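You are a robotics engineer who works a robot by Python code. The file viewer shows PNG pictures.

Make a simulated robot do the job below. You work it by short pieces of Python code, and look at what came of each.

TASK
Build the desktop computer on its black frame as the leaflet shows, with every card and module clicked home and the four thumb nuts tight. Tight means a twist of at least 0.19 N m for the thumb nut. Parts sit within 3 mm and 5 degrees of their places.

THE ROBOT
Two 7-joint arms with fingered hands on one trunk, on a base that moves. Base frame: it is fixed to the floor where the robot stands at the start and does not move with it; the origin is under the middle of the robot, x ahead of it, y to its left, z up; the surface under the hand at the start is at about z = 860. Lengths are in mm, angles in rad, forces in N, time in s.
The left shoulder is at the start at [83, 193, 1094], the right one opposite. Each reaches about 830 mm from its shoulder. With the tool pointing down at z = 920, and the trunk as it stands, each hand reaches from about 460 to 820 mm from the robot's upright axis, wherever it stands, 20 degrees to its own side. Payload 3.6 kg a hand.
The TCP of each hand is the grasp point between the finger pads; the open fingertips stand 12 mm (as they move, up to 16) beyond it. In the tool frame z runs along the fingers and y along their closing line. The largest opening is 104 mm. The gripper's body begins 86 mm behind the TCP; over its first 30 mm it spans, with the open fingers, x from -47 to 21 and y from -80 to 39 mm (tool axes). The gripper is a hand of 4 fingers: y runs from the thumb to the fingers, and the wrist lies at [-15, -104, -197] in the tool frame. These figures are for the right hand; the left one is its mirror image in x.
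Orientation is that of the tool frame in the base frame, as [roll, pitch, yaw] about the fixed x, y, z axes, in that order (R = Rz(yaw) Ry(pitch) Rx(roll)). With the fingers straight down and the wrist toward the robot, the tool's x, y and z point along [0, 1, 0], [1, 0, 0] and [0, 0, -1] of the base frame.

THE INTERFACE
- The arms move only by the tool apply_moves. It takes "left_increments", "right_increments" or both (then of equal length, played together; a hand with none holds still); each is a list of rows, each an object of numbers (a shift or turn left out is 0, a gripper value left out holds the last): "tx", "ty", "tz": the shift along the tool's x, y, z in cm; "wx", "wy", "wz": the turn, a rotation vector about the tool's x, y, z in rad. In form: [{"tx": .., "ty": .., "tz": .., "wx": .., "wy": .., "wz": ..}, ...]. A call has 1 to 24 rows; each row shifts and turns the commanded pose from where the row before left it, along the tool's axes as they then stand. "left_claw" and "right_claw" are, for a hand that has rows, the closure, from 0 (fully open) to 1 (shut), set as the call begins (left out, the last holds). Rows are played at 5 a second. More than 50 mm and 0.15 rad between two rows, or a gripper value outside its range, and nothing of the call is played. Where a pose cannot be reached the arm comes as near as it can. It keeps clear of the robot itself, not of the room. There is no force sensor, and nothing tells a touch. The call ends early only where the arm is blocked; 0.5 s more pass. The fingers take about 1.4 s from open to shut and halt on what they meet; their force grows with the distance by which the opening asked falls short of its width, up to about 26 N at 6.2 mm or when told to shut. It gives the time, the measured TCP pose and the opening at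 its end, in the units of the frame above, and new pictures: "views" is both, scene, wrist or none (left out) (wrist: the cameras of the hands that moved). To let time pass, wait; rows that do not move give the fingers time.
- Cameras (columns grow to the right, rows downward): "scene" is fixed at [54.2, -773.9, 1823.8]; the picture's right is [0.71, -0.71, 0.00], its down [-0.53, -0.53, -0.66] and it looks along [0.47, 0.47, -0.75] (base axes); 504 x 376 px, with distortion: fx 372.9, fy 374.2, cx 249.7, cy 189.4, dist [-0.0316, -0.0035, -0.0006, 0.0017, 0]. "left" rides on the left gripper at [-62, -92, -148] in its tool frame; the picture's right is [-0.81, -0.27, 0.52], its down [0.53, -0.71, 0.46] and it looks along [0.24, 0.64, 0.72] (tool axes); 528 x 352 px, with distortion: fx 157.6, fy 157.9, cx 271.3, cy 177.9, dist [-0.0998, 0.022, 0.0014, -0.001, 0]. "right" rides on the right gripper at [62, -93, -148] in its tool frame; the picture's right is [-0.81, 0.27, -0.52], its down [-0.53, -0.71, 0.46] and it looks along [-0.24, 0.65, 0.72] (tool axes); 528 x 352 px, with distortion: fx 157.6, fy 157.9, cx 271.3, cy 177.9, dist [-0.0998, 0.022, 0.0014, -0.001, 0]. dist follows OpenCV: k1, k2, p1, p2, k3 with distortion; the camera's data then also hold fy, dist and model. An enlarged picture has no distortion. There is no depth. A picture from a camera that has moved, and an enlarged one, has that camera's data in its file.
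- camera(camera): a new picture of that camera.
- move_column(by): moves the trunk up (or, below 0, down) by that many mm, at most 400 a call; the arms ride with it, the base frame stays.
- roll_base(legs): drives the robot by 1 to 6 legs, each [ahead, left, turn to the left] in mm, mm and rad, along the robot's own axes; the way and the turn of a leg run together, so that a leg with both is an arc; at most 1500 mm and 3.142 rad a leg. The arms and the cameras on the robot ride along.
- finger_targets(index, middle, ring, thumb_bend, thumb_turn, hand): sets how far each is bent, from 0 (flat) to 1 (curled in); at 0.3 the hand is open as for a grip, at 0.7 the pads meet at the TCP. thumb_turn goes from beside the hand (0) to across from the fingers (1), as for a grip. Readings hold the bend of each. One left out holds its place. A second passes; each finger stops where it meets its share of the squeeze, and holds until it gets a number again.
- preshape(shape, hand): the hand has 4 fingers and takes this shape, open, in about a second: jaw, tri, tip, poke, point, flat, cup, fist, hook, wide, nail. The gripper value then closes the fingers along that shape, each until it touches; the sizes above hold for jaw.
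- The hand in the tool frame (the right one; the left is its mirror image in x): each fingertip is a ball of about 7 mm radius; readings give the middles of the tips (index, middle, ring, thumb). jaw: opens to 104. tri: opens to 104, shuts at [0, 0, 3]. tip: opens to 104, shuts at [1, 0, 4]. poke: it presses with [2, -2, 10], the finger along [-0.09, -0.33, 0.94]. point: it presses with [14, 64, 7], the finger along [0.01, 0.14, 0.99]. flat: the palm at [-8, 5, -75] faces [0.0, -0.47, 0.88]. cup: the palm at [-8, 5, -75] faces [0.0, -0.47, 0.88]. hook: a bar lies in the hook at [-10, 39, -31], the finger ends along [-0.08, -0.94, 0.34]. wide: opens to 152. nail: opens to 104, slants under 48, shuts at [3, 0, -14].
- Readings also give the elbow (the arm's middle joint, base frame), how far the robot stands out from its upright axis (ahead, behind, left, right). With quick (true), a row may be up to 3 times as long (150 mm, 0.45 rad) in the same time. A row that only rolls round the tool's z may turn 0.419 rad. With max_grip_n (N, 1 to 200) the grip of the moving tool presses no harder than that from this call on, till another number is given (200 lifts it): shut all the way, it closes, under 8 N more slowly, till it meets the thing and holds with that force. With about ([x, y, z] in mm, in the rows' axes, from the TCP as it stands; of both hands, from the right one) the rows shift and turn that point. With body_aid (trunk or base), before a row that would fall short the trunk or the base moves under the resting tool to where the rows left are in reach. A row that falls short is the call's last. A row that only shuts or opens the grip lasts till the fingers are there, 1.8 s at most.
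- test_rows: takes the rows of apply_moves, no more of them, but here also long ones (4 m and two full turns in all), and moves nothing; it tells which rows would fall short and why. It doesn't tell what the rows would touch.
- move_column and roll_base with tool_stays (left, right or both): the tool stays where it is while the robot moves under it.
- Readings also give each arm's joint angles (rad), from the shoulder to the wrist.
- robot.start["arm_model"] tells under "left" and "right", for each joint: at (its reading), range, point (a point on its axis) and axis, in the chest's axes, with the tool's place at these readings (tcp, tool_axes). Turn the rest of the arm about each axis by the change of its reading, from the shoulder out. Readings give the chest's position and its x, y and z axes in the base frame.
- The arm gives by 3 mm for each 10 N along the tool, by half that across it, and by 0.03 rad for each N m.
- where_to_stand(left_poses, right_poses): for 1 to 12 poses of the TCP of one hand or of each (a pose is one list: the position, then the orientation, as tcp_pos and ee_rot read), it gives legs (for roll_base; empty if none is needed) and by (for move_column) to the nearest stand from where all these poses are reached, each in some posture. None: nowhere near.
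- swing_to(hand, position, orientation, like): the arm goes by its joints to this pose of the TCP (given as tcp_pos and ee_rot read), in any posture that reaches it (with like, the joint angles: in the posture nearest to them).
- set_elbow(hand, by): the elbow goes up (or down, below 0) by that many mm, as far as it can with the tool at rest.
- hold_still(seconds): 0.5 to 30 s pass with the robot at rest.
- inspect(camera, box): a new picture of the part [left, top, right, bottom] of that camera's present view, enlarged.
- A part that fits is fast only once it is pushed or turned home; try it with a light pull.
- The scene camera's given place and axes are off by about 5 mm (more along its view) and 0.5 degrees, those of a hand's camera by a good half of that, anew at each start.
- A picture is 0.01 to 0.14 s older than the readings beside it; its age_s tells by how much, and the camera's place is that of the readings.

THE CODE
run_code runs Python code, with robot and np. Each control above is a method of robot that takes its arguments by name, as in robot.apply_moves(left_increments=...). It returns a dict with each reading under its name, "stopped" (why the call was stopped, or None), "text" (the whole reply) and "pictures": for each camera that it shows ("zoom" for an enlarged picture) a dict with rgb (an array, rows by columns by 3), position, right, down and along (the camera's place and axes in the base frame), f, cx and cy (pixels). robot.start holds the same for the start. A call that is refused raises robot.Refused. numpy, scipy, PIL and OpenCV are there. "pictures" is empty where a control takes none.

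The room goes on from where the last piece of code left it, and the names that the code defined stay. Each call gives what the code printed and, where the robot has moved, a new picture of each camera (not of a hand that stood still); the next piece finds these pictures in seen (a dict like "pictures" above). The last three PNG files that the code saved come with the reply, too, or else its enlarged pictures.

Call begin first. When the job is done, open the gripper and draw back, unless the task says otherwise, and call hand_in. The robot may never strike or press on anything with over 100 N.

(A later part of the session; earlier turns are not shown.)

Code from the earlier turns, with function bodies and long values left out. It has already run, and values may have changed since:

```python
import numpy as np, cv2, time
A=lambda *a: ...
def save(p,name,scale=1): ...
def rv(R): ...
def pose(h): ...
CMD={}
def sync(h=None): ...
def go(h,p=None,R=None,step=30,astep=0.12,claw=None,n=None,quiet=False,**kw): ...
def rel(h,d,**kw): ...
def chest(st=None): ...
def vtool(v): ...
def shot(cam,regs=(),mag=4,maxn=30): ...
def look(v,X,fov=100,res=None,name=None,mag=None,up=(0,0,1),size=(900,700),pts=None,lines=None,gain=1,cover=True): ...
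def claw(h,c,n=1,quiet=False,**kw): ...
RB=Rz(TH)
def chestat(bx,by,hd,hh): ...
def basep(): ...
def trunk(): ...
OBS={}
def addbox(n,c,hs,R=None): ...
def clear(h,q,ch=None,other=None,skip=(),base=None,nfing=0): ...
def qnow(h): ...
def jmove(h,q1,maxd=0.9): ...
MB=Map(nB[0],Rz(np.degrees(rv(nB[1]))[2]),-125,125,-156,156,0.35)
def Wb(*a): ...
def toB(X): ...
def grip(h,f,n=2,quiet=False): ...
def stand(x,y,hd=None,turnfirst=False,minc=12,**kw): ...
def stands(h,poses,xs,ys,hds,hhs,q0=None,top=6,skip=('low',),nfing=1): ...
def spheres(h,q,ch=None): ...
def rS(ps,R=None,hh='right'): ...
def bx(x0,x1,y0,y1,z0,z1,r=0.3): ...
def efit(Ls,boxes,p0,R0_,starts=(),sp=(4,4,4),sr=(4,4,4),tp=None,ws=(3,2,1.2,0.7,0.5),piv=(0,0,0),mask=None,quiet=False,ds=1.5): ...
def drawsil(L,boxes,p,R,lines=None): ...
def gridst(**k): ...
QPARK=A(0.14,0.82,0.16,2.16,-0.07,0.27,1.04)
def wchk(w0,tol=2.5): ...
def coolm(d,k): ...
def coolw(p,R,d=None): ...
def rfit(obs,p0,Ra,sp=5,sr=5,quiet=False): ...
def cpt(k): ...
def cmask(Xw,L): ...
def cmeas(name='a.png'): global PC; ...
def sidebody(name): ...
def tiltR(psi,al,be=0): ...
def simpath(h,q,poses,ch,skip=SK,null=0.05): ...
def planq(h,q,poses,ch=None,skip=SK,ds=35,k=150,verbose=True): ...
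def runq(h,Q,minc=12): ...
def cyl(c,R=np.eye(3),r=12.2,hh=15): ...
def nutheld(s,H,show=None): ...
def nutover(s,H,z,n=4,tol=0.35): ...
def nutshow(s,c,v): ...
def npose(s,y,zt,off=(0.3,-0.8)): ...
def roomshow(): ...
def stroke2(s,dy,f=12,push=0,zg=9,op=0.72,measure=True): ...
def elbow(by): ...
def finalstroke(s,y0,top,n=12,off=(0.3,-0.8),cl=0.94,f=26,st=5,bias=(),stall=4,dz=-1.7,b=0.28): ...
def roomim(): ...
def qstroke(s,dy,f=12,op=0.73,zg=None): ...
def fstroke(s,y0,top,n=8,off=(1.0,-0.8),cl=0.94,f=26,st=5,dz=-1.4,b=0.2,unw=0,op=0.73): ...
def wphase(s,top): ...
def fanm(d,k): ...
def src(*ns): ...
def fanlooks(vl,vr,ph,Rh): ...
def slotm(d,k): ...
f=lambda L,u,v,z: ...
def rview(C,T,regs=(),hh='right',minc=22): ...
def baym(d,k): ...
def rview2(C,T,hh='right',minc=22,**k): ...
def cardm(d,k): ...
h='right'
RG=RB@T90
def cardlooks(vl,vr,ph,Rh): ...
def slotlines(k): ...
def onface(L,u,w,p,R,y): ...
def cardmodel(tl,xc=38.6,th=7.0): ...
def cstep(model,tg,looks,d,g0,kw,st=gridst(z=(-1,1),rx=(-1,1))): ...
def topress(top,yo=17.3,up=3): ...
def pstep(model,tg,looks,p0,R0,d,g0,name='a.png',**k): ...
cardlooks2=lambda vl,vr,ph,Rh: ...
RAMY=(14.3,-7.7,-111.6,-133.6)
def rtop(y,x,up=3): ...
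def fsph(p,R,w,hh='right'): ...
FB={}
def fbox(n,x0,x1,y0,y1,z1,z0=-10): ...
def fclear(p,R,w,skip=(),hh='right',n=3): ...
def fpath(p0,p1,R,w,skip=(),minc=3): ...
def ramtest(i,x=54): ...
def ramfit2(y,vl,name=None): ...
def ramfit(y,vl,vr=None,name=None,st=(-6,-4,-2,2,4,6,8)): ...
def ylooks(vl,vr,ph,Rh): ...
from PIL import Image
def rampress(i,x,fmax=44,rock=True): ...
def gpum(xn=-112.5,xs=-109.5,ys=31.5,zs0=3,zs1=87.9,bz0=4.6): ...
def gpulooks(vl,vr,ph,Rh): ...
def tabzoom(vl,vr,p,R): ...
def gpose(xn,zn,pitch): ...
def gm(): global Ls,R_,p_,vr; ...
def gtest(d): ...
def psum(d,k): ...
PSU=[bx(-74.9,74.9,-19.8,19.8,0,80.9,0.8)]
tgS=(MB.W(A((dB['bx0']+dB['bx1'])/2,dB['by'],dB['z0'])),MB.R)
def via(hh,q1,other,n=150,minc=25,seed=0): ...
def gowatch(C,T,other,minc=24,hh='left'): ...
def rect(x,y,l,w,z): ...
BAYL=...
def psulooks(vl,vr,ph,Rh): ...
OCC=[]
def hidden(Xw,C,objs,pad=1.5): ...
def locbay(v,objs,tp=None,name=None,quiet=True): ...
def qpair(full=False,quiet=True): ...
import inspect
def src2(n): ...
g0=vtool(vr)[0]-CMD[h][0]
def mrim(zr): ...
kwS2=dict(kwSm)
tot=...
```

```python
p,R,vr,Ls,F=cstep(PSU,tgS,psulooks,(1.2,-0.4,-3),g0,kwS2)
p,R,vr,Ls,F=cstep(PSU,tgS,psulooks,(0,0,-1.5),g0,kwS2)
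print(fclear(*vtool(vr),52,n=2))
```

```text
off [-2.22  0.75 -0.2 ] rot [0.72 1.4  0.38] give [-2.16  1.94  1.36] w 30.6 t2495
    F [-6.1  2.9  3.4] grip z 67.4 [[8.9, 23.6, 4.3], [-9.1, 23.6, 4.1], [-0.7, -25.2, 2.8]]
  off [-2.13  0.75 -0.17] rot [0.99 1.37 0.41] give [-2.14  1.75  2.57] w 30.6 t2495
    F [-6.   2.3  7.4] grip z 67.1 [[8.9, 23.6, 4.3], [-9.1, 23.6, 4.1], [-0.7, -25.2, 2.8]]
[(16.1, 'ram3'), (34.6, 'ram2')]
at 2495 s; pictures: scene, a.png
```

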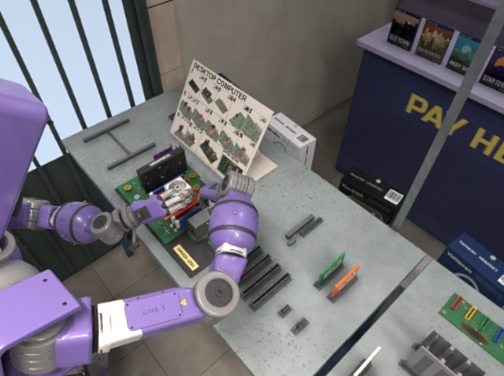

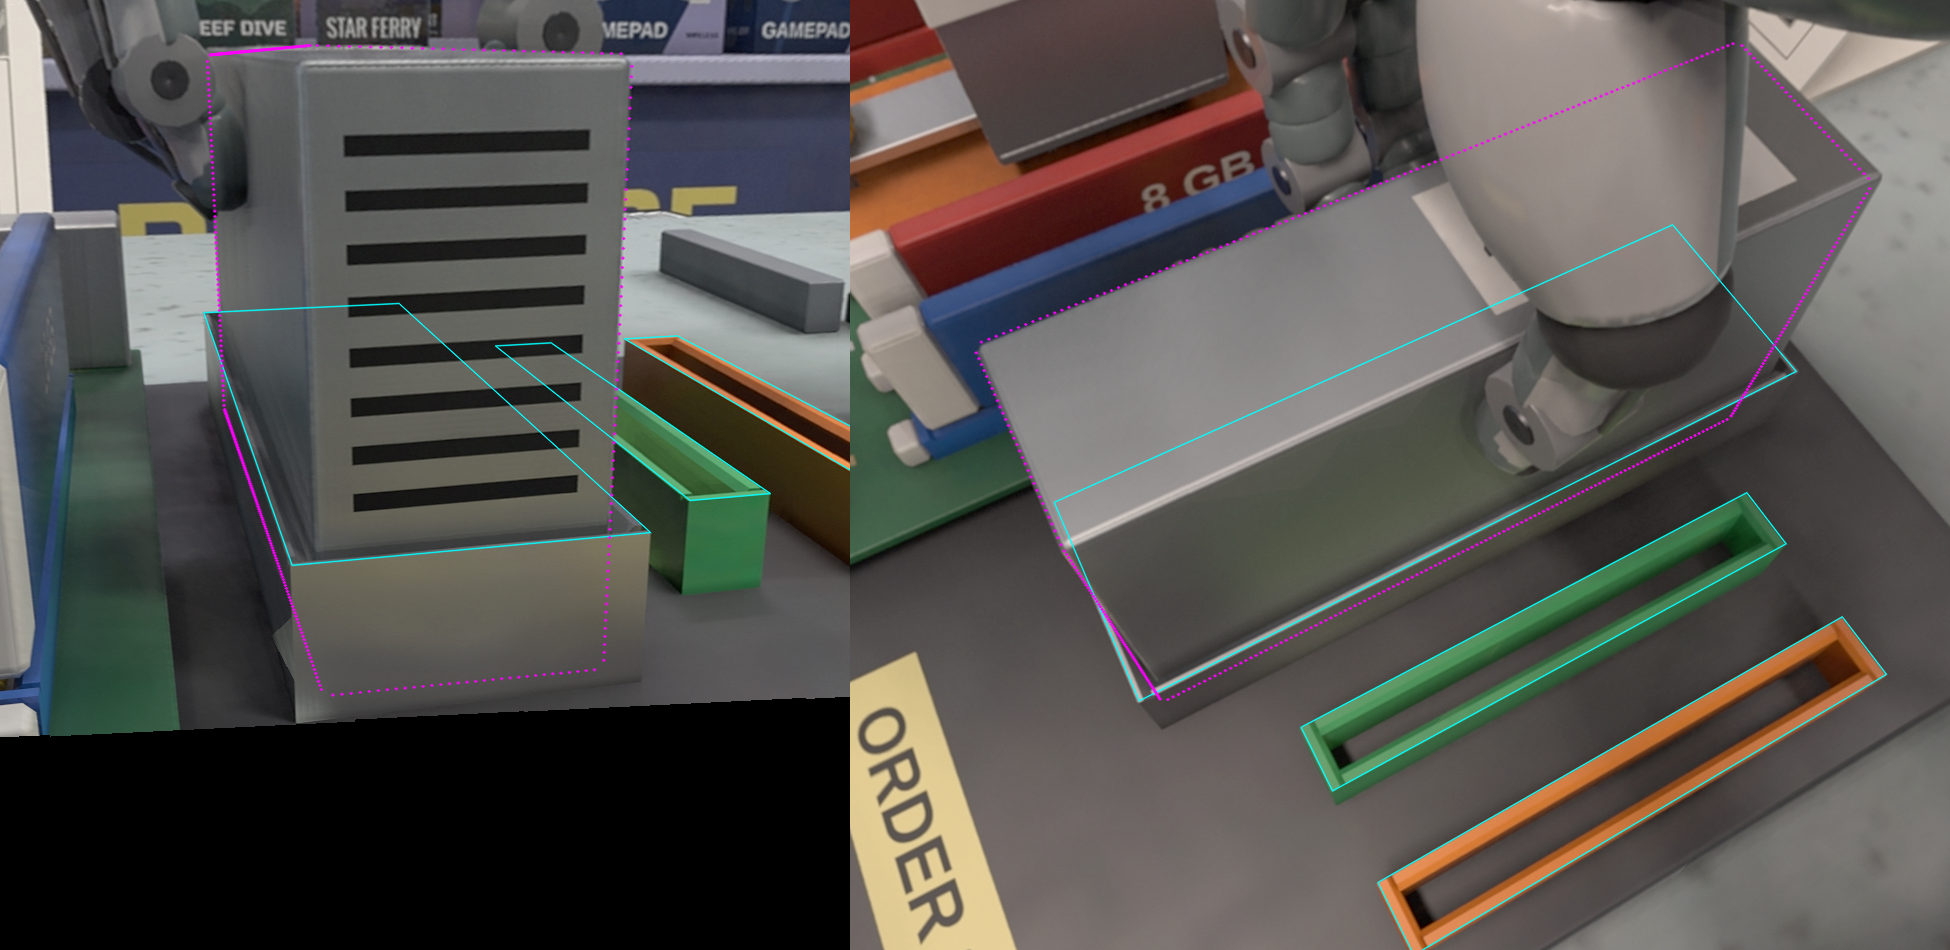

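```python
rel(h,MB.R@A(-0.8,0.4,1.0),n=1,quiet=True)
claw(h,0.5,n=3)
rel(h,(0,0,36),step=8,quiet=True)
HM=None; OCC.append((PSU,tgS[0]+A(0,0,0.4),tgS[1]))
vl,vr=qpair(); Ls=psulooks(vl,vr,*tgS)
p,R=efit(Ls,PSU,tgS[0],tgS[1],gridst(rx=(-0.5,0.5),y=(-0.7,0.7)),tp=vtool(vr),piv=(0,0,40),sp=(2,2,2),sr=(1,1,1),mask=mrim(13))
print((tgS[1].T@(p-tgS[0])).round(2),np.degrees(rv(tgS[1].T@R)).round(2))
save(np.hstack([drawsil(L,PSU,p,R,BAYL) for L in Ls]),'a.png')
print(type(OBS),len(OBS), type(FB), list(FB.keys()) if isinstance(FB,dict) else FB[:2])
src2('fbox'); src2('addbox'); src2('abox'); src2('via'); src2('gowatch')
```

```text
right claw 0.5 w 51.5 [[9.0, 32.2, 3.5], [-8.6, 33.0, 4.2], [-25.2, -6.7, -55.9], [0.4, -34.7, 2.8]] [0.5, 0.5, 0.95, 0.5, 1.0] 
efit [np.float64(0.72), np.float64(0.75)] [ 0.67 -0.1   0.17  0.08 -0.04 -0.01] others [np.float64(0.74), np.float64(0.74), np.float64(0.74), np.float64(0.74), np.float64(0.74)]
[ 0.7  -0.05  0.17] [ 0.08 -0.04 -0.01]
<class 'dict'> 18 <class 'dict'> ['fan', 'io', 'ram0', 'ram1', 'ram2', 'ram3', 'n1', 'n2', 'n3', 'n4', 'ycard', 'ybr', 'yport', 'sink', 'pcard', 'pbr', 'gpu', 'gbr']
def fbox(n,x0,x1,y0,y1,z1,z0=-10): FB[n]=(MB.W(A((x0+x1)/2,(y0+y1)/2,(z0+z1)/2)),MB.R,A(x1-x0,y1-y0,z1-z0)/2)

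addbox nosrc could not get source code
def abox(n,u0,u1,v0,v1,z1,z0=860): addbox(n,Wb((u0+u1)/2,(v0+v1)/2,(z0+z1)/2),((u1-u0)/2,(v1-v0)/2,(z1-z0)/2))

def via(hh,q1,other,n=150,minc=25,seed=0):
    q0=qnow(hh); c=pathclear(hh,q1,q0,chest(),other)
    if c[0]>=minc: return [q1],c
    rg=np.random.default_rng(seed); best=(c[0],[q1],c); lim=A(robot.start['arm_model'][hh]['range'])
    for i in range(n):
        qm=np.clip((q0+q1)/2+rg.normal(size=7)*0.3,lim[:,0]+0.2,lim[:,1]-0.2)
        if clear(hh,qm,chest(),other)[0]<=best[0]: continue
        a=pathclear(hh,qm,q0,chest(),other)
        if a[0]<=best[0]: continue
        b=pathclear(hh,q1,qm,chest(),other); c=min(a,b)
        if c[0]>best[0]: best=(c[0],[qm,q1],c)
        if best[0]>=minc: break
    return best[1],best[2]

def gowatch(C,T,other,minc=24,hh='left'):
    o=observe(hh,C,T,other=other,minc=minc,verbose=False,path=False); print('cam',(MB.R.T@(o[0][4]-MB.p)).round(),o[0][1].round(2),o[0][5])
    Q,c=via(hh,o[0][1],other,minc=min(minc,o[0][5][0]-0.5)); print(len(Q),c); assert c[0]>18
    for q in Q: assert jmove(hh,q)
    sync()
at 2499 s; pictures: scene, right, a.png
```

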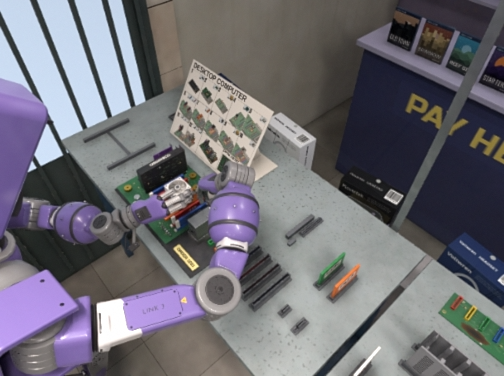

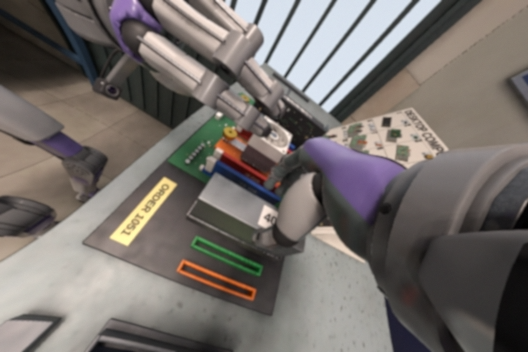

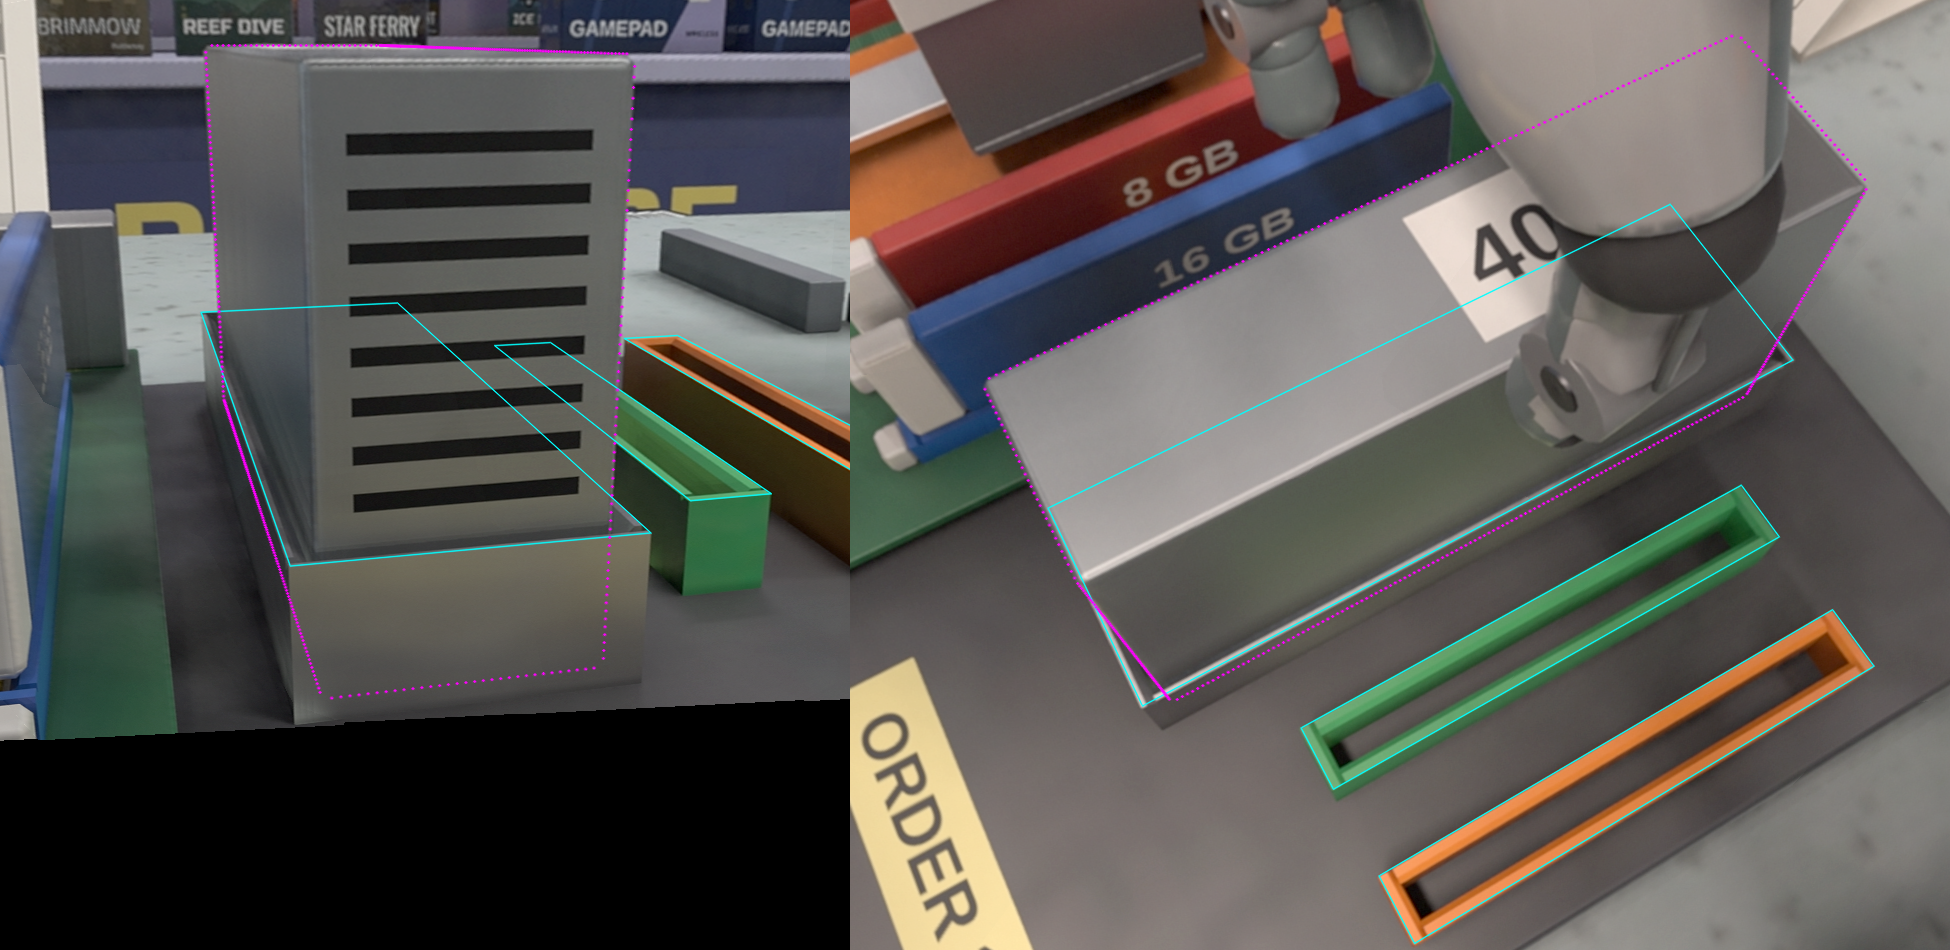

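```python
fbox('psu',29.3-75,29.3+75,-191.7-20,-191.7+20,71)
print({k:((MB.R.T@(v[0]-MB.p)).round().tolist(),np.round(v[-1]).tolist()) for k,v in OBS.items()})
print(RAMY)
ims=[]
for y in RAMY:
    try:
        print(y,ramfit(y,vl,name='t.png')); ims.append(np.array(Image.open('t.png')))
    except Exception as e: print(y,e)
save(np.hstack(ims[-2:]+[look(vl,MB.W(A(-55,-70,28)),160,size=(750,700),gain=1.3).im]),'a.png')
```

```text
{'table': ([141.0, -509.0, -41.0], [305.0, 1060.0, 25.0]), 'leaflet': ([260.0, 79.0, 118.0], [212.0, 152.0, 4.0]), 'low': ([140.0, -69.0, 2.0], [270.0, 600.0, 20.0]), 'drives': ([176.0, -566.0, 18.0], [57.0, 34.0, 38.0]), 'pole': ([453.0, -574.0, 320.0], [25.0, 25.0, 800.0]), 'cage': ([177.0, -973.0, 60.0], [110.0, 170.0, 90.0]), 'bench2': ([58.0, -830.0, 20.0], [200.0, 90.0, 45.0]), 'io': ([111.0, -90.0, 16.0], [10.0, 60.0, 16.0]), 'ramL': ([-0.0, 3.0, 20.0], [68.0, 15.0, 21.0]), 'ramR': ([0.0, -123.0, 20.0], [68.0, 15.0, 21.0]), 'troughs': ([15.0, -410.0, -6.0], [74.0, 72.0, 14.0]), 'cool2': ([0.0, -59.0, 50.0], [31.0, 31.0, 40.0]), 'foot': ([279.0, 79.0, -19.0], [95.0, 212.0, 4.0]), 'prop': ([335.0, 68.0, 75.0], [30.0, 140.0, 95.0]), 'glass': ([477.0, -459.0, 470.0], [9.0, 1050.0, 650.0]), 'ycard': ([71.0, 127.0, 35.0], [42.0, 22.0, 35.0]), 'gholder': ([233.0, -382.0, -10.0], [88.0, 22.0, 10.0]), 'gpu': ([20.0, 66.0, 52.0], [87.0, 18.0, 55.0])}
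(14.3, -7.7, -111.6, -133.6)
14.3 (array([ 0., -0.,  0.]), 0.0)
-7.7 (array([-0.,  0.,  0.]), -0.0)
-111.6 (array([ 0.01, -1.12,  0.15]), 1.7)
-133.6 (array([ 0.  , -0.69,  0.09]), 0.88)
at 2499 s; pictures: t.png, a.png
```

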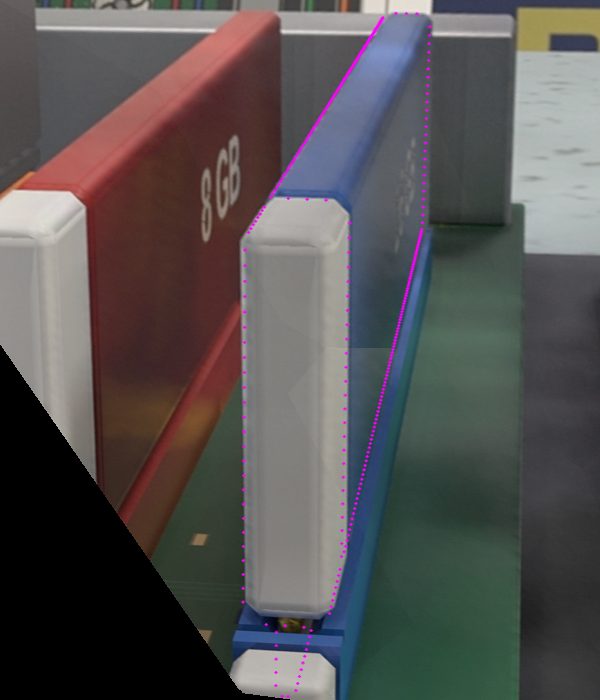

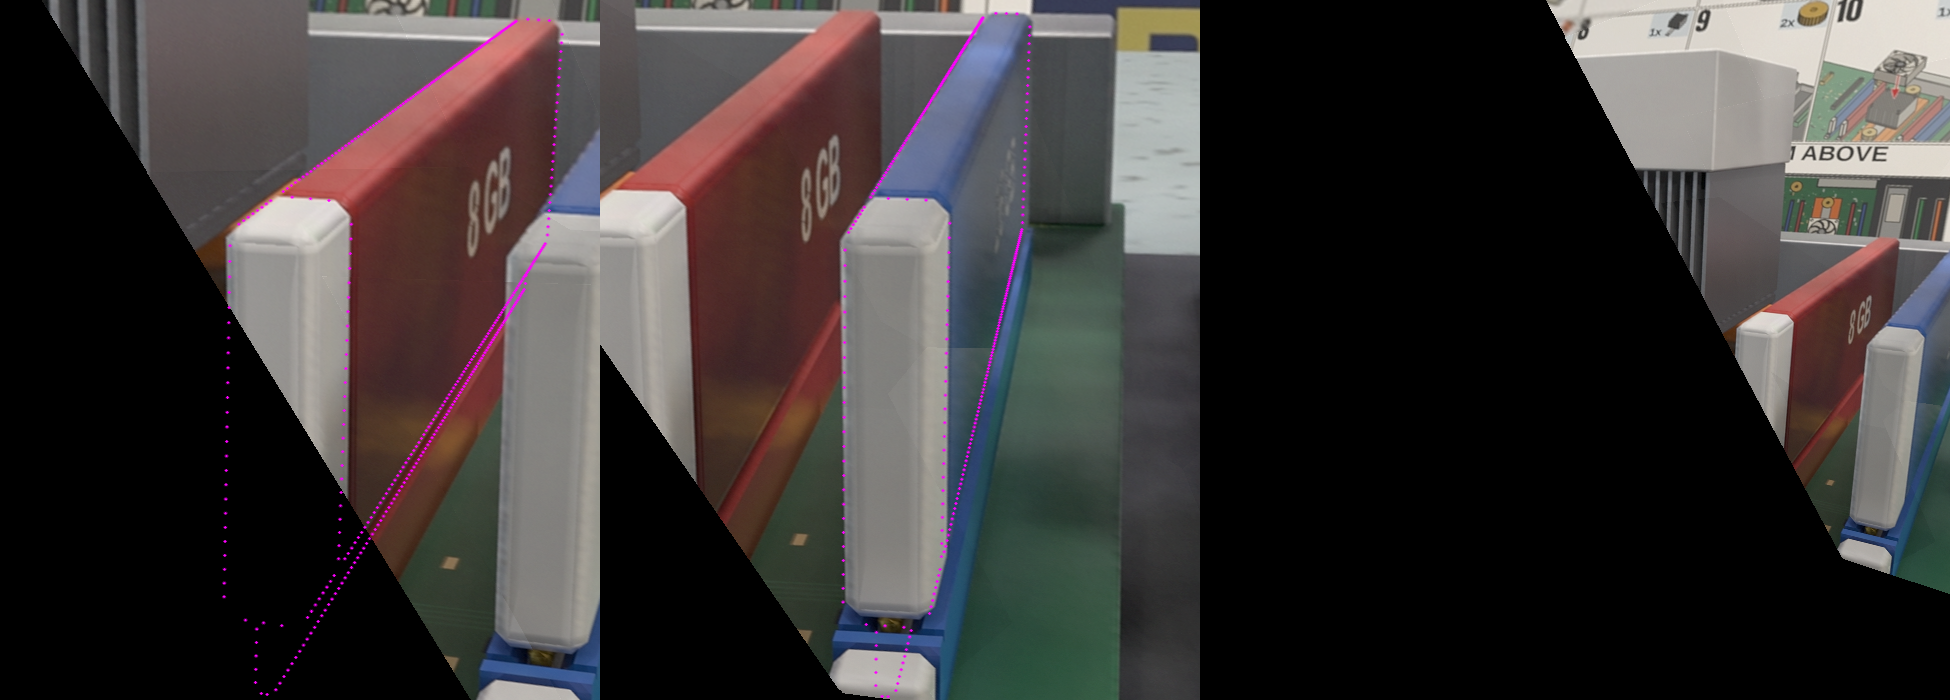

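```python
addbox('psuin',tgS[0]+A(0,0,40),(76,21,41))
print(OBS['psuin'],OBS['gpu'])
QWL=qnow('left').copy(); QWR=qnow('right').copy(); BW=basep(); print(BW,QWL.round(2),QWR.round(2))
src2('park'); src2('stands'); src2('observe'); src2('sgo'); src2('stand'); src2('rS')
```

```text
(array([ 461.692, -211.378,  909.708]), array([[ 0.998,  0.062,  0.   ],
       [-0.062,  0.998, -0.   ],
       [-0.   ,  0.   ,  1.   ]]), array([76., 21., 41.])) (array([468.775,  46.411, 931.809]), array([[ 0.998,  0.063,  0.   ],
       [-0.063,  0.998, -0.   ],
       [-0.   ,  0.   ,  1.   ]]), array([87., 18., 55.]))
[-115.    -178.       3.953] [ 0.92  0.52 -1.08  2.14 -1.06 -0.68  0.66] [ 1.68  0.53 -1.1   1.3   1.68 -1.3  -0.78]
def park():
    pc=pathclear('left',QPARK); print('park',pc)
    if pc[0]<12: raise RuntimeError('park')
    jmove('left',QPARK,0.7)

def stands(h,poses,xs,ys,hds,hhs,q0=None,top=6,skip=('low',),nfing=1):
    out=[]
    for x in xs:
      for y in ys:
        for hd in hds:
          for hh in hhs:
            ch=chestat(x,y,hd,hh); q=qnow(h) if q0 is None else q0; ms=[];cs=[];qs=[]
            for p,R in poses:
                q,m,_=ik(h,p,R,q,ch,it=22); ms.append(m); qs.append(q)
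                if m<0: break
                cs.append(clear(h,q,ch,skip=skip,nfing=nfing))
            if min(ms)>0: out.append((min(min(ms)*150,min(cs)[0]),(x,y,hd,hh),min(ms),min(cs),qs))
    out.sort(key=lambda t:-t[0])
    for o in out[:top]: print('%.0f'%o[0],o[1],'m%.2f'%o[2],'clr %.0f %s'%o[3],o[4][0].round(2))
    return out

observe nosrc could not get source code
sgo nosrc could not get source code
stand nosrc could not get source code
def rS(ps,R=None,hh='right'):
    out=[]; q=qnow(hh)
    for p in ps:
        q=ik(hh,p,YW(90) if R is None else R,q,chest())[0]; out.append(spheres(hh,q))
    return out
at 2499 s; pictures: none, as the robot has not moved
```

```python
p0=CMD[h][0].copy()
print(fpath(p0,p0+A(0,-40,12),CMD[h][1],52))
go(h,p0+A(0,-40,12),None,step=15,quiet=True)
go(h,p0+A(20,-130,70),None,step=25,quiet=True)
sync(); other=spheres('right',qnow('right'))
Q,c=via('left',QPARK,[other] if False else rS([CMD[h][0]],CMD[h][1])); print(len(Q),c)
```

```text
(11.5, 'psu')
2 (np.float64(53.932420915159994), 'gpu')
at 2502 s; pictures: scene, right
```

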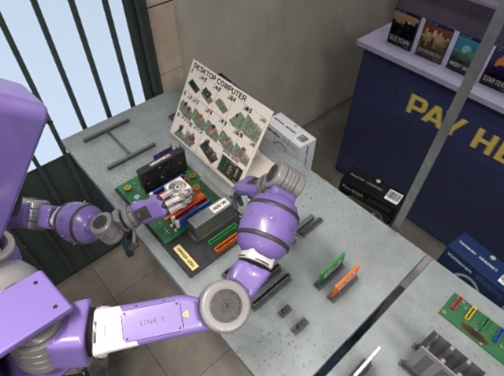

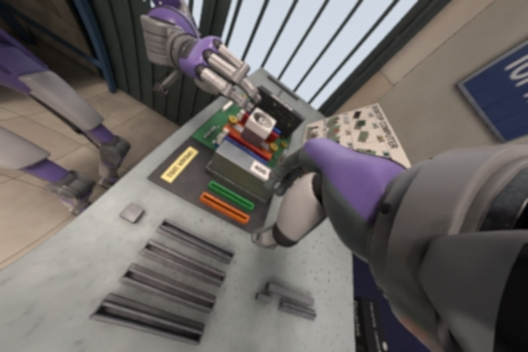

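```python
for q in Q: assert jmove('left',q)
sync()
poses=[(Wb(620,-532,1040),RG),(Wb(620,-532,918),RG),(Wb(620,-581,918),RG),(Wb(620,-581,1040),RG)]
print(trunk)
_=stands('right',poses,(0,50,100),(-350,-420,-490),(-4,5),(106,),skip=('low','drives'))
```

```text
l t2504 p [ 418.2  -23.9 1112.2] err [ 0.5 -1.2  0.6] [ 0.3 -0.  -0.2] w 28.3 q [ 0.57  0.64 -0.27  2.18 -0.7  -0.1   1.22] 
l t2506 p [ 349.4   74.8 1079.9] err [-2.   0.6  0.2] [-0.1  0.1  0.1] w 28.3 q [ 0.13  0.82  0.17  2.17 -0.09  0.27  1.06] 
<function trunk at 0x7f4d56dfd6c0>
54 (0, -350, -4, 106) m0.36 clr 54 cage [ 1.92  0.6  -1.22  0.96  1.95 -1.55 -1.2 ]
45 (0, -350, 5, 106) m0.45 clr 45 cage [ 1.85  0.88 -1.16  1.17  1.95 -1.53 -1.12]
36 (50, -350, -4, 106) m0.50 clr 36 cage [ 1.85  0.78 -1.18  1.32  1.95 -1.49 -1.04]
34 (50, -350, 5, 106) m0.50 clr 34 cage [ 1.76  1.04 -1.08  1.47  1.96 -1.48 -0.99]
33 (0, -420, -4, 106) m0.52 clr 33 cage [ 1.9   0.52 -1.21  1.06  1.9  -1.47 -1.04]
30 (100, -350, 5, 106) m0.54 clr 30 cage [ 1.66  1.18 -1.    1.72  1.98 -1.43 -0.9 ]
at 2506 s; pictures: scene, left
```

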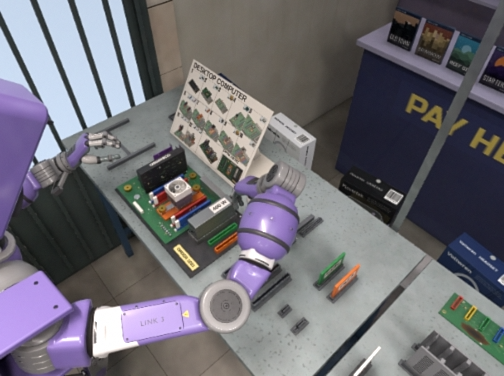

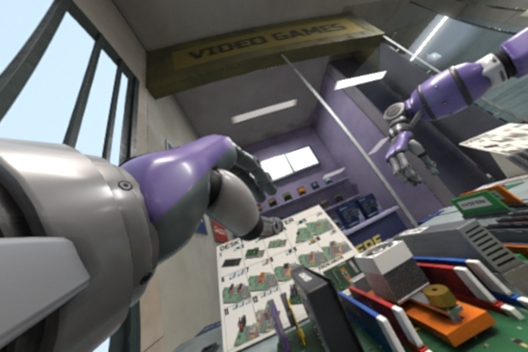

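```python
def basepath(b1,hh=106,n=6):
    b0=basep(); out=[]
    for t in np.linspace(0,1,n):
        b=b0+(A(*b1)-b0)*t; ch=chestat(b[0],b[1],b[2],hh)
        out.append([(round(float(c[0])),c[1]) for c in (clear('left',qnow('left'),ch),clear('right',qnow('right'),ch))])
    return out
print(chest()[0].round(1),chestat(*basep(),106)[0].round(1))
o=basepath((0,-350,2)); print(o)
if min(min(a[0],b[0]) for a,b in o)>25: stand(0,-350,2); sync(); print(basep(),pose('right')[0])
```

```text
[ -68.2 -177.6 1206.9] [ -68.3 -174.8 1208.5]
[[(72, 'gpu'), (103, 'psuin')], [(62, 'gpu'), (127, 'psuin')], [(64, 'gpu'), (133, 'low')], [(63, 'gpu'), (121, 'drives')], [(51, 'gpu'), (106, 'drives')], [(40, 'gpu'), (101, 'drives')]]
base [   2.4   -356.7      1.662] t 2508.5 out [640.0, 260.0, 498.0, 447.0] 
[   2.4   -356.7      1.662] [ 592.5 -535.5 1040.6]
at 2508 s; pictures: scene, right, left
```

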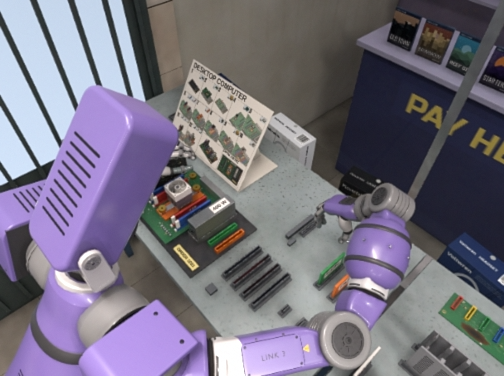

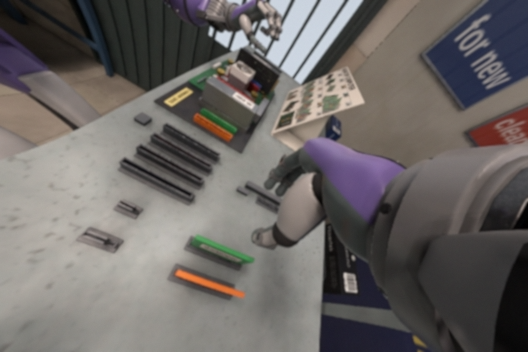

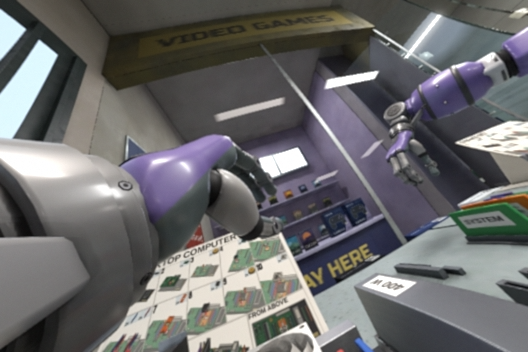

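```python
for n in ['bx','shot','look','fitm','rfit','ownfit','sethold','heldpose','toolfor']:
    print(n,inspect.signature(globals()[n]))
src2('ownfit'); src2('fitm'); print(PSU)
cD=Wb(620,-556,900)
v1=shot('right'); vl1=shot('left')
save(np.hstack([look(v1,cD,190,size=(1000,900),gain=1.3).im,look(vl1,cD,190,size=(950,900),gain=1.3).im]),'a.png')
```

```text
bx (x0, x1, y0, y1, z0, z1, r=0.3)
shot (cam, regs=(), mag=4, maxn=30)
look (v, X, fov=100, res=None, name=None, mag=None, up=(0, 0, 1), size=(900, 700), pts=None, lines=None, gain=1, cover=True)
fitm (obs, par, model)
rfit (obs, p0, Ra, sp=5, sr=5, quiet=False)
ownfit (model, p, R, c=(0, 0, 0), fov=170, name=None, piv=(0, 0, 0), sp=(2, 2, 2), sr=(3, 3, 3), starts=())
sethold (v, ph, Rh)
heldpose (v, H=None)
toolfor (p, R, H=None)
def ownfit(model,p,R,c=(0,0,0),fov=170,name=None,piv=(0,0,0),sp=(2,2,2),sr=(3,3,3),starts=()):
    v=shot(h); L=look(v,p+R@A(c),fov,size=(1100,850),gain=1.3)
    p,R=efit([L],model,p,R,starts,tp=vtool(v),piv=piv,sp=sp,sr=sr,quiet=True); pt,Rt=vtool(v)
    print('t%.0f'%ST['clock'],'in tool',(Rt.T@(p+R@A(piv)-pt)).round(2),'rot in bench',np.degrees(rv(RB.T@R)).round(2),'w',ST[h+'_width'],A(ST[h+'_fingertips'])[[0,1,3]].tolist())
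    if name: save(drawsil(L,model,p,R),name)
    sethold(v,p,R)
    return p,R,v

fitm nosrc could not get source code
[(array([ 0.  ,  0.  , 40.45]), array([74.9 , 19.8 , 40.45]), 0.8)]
at 2508 s; pictures: a.png
```

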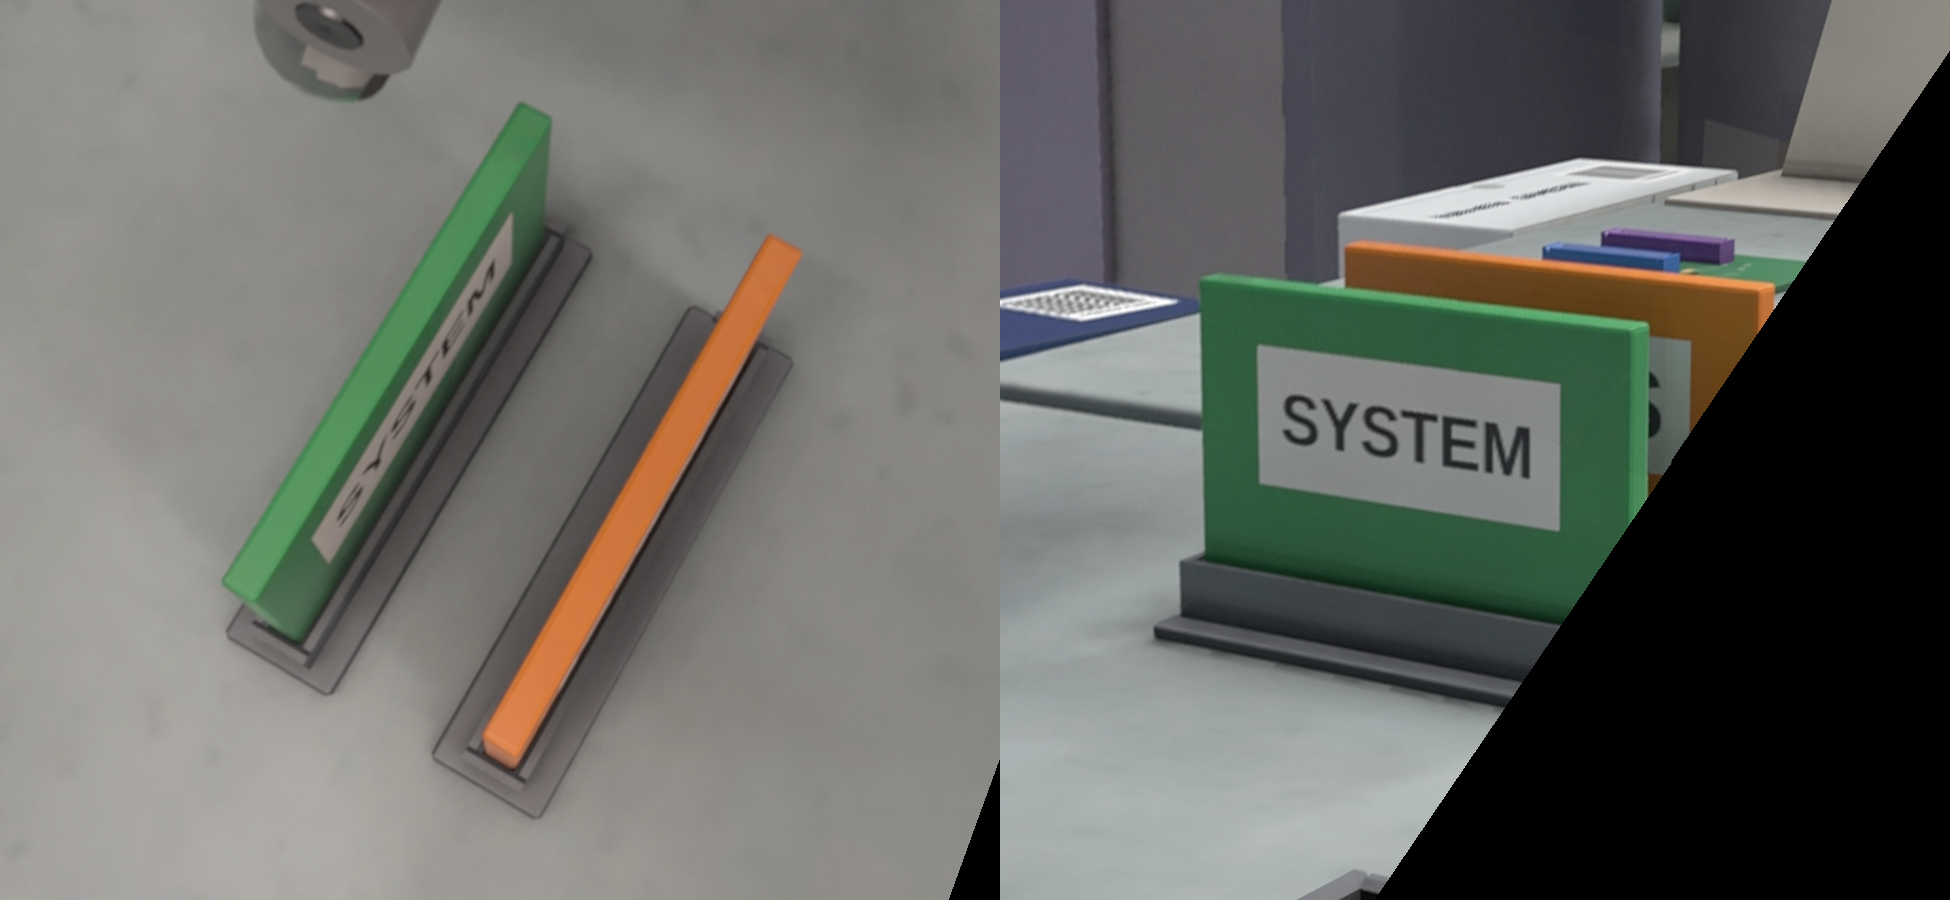

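```python
robot.preshape(shape='tri',hand='right'); sync(); claw(h,0.68,n=1,quiet=True)
go(h,Wb(570,-450,1000),RG,step=25,quiet=True); v2=shot('right')
go(h,Wb(625,-532,985),RG,step=25,quiet=True); v3=shot('right')
DRV=[bx(-50,50,-3.5,3.5,0,70,0.8)]
L1=look(v1,cD,190,size=(1000,900),gain=1.3);L2=look(v2,cD,190,size=(1000,900),gain=1.3);L3=look(v3,cD,190,size=(1000,900),gain=1.3)
pg=Wb(620,-532,864); po=Wb(620,-581,864)
def d2(L): 
    return drawsil(L,DRV+[bx(-50,50,-52.5,-45.5,0,70,0.8)],pg,RB)
save(np.hstack([d2(L2),d2(L3)]),'a.png'); save(d2(L1),'b.png')
```

```text
at 2514 s; pictures: scene, right, a.png, b.png
```

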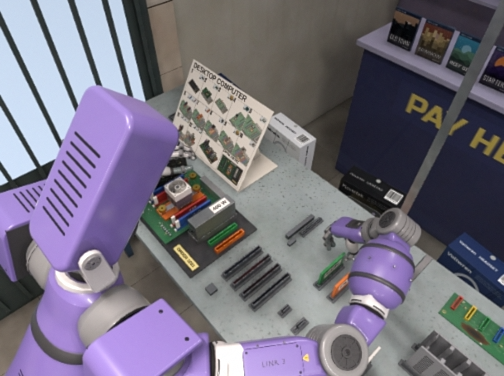

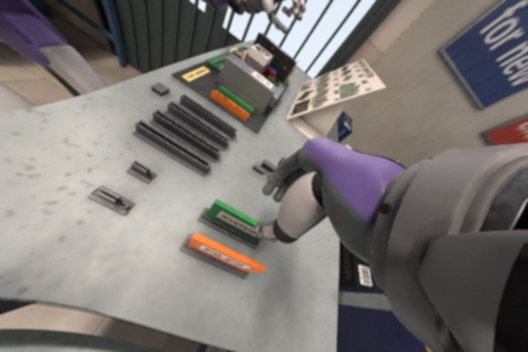

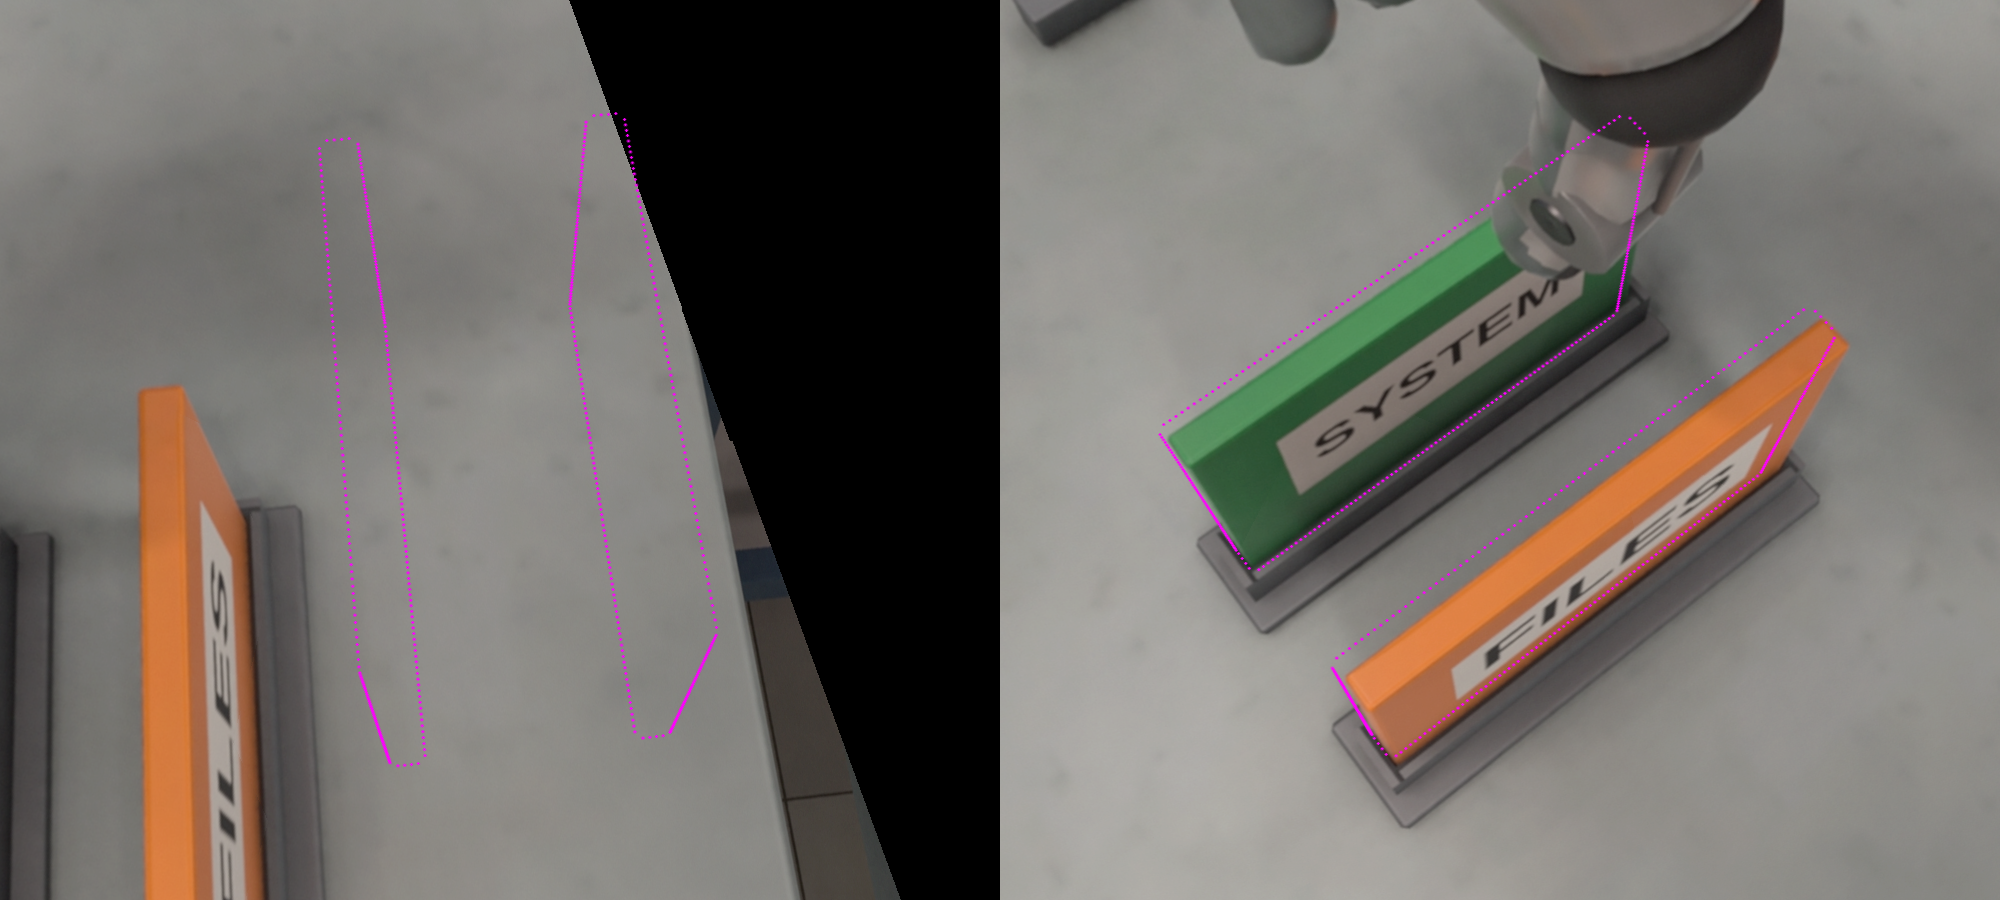

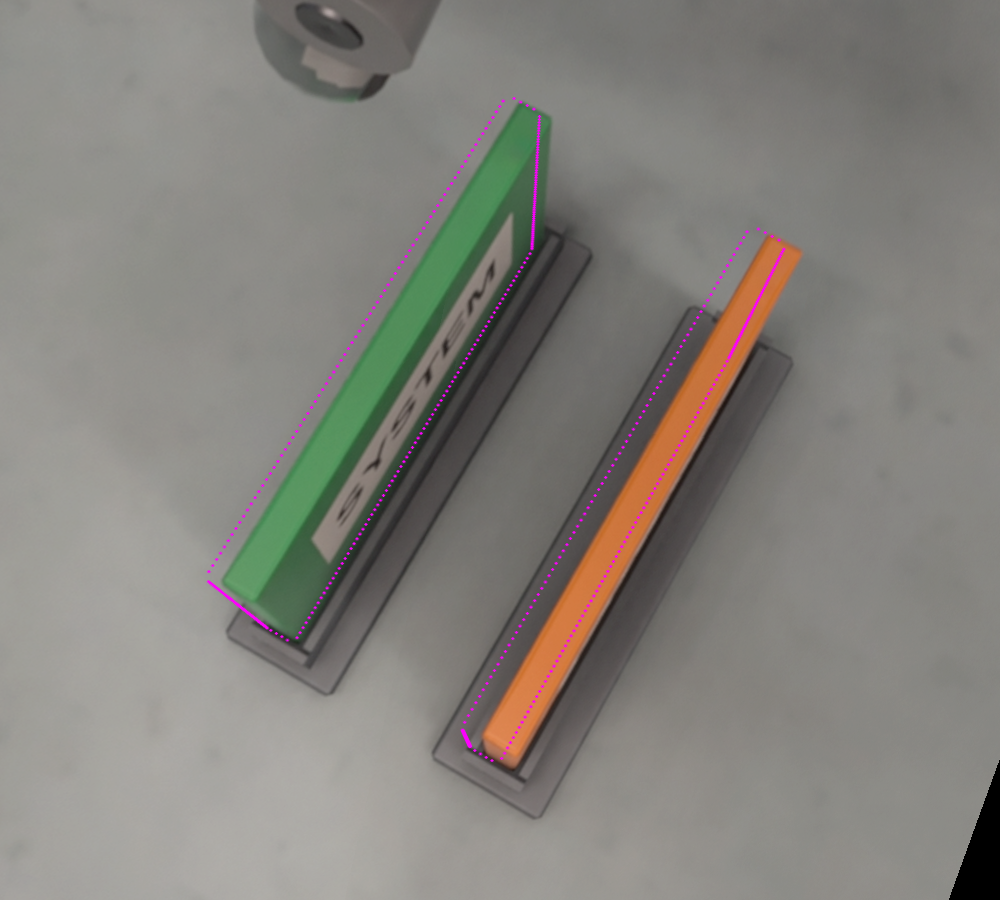

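```python
mk=lambda Xw,L: Xw[:,2]>880
res={}
for n,p0 in (('g',Wb(621,-535,864)),('o',Wb(621,-585,864))):
    p,R=efit([L1,L3],DRV,p0,RB,gridst(y=(-1.5,0,1.5),z=(-2,2)),tp=vtool(v3),piv=(0,0,60),sp=(4,4,4),sr=(1,0.5,1.5),mask=mk)
    res[n]=(p,R); print(n,A(toB(p+R@A(0,0,70))).round(1),np.degrees(rv(RB.T@R)).round(2))
def dd(L):
    im0=L.im; L.im=drawsil(L,DRV,*res['g']); o=drawsil(L,DRV,*res['o']); L.im=im0; return o
save(np.hstack([dd(L1),dd(L3)]),'a.png')
```

```text
efit [np.float64(0.61), np.float64(0.68)] [-0.01  0.08  1.44  0.   -0.02  0.01] others [np.float64(0.64), np.float64(0.64), np.float64(0.64), np.float64(0.64), np.float64(0.64), np.float64(0.64)]
g [ 621.  -534.9  935.4] [ 0.   -0.02  0.01]
efit [np.float64(0.71), np.float64(0.64)] [-1.52  0.58  1.28  0.09  0.03  0.02] others [np.float64(0.68), np.float64(0.68), np.float64(0.68), np.float64(0.68), np.float64(0.68), np.float64(0.68)]
o [ 619.5 -584.4  935.3] [0.09 0.03 0.02]
at 2514 s; pictures: a.png
```

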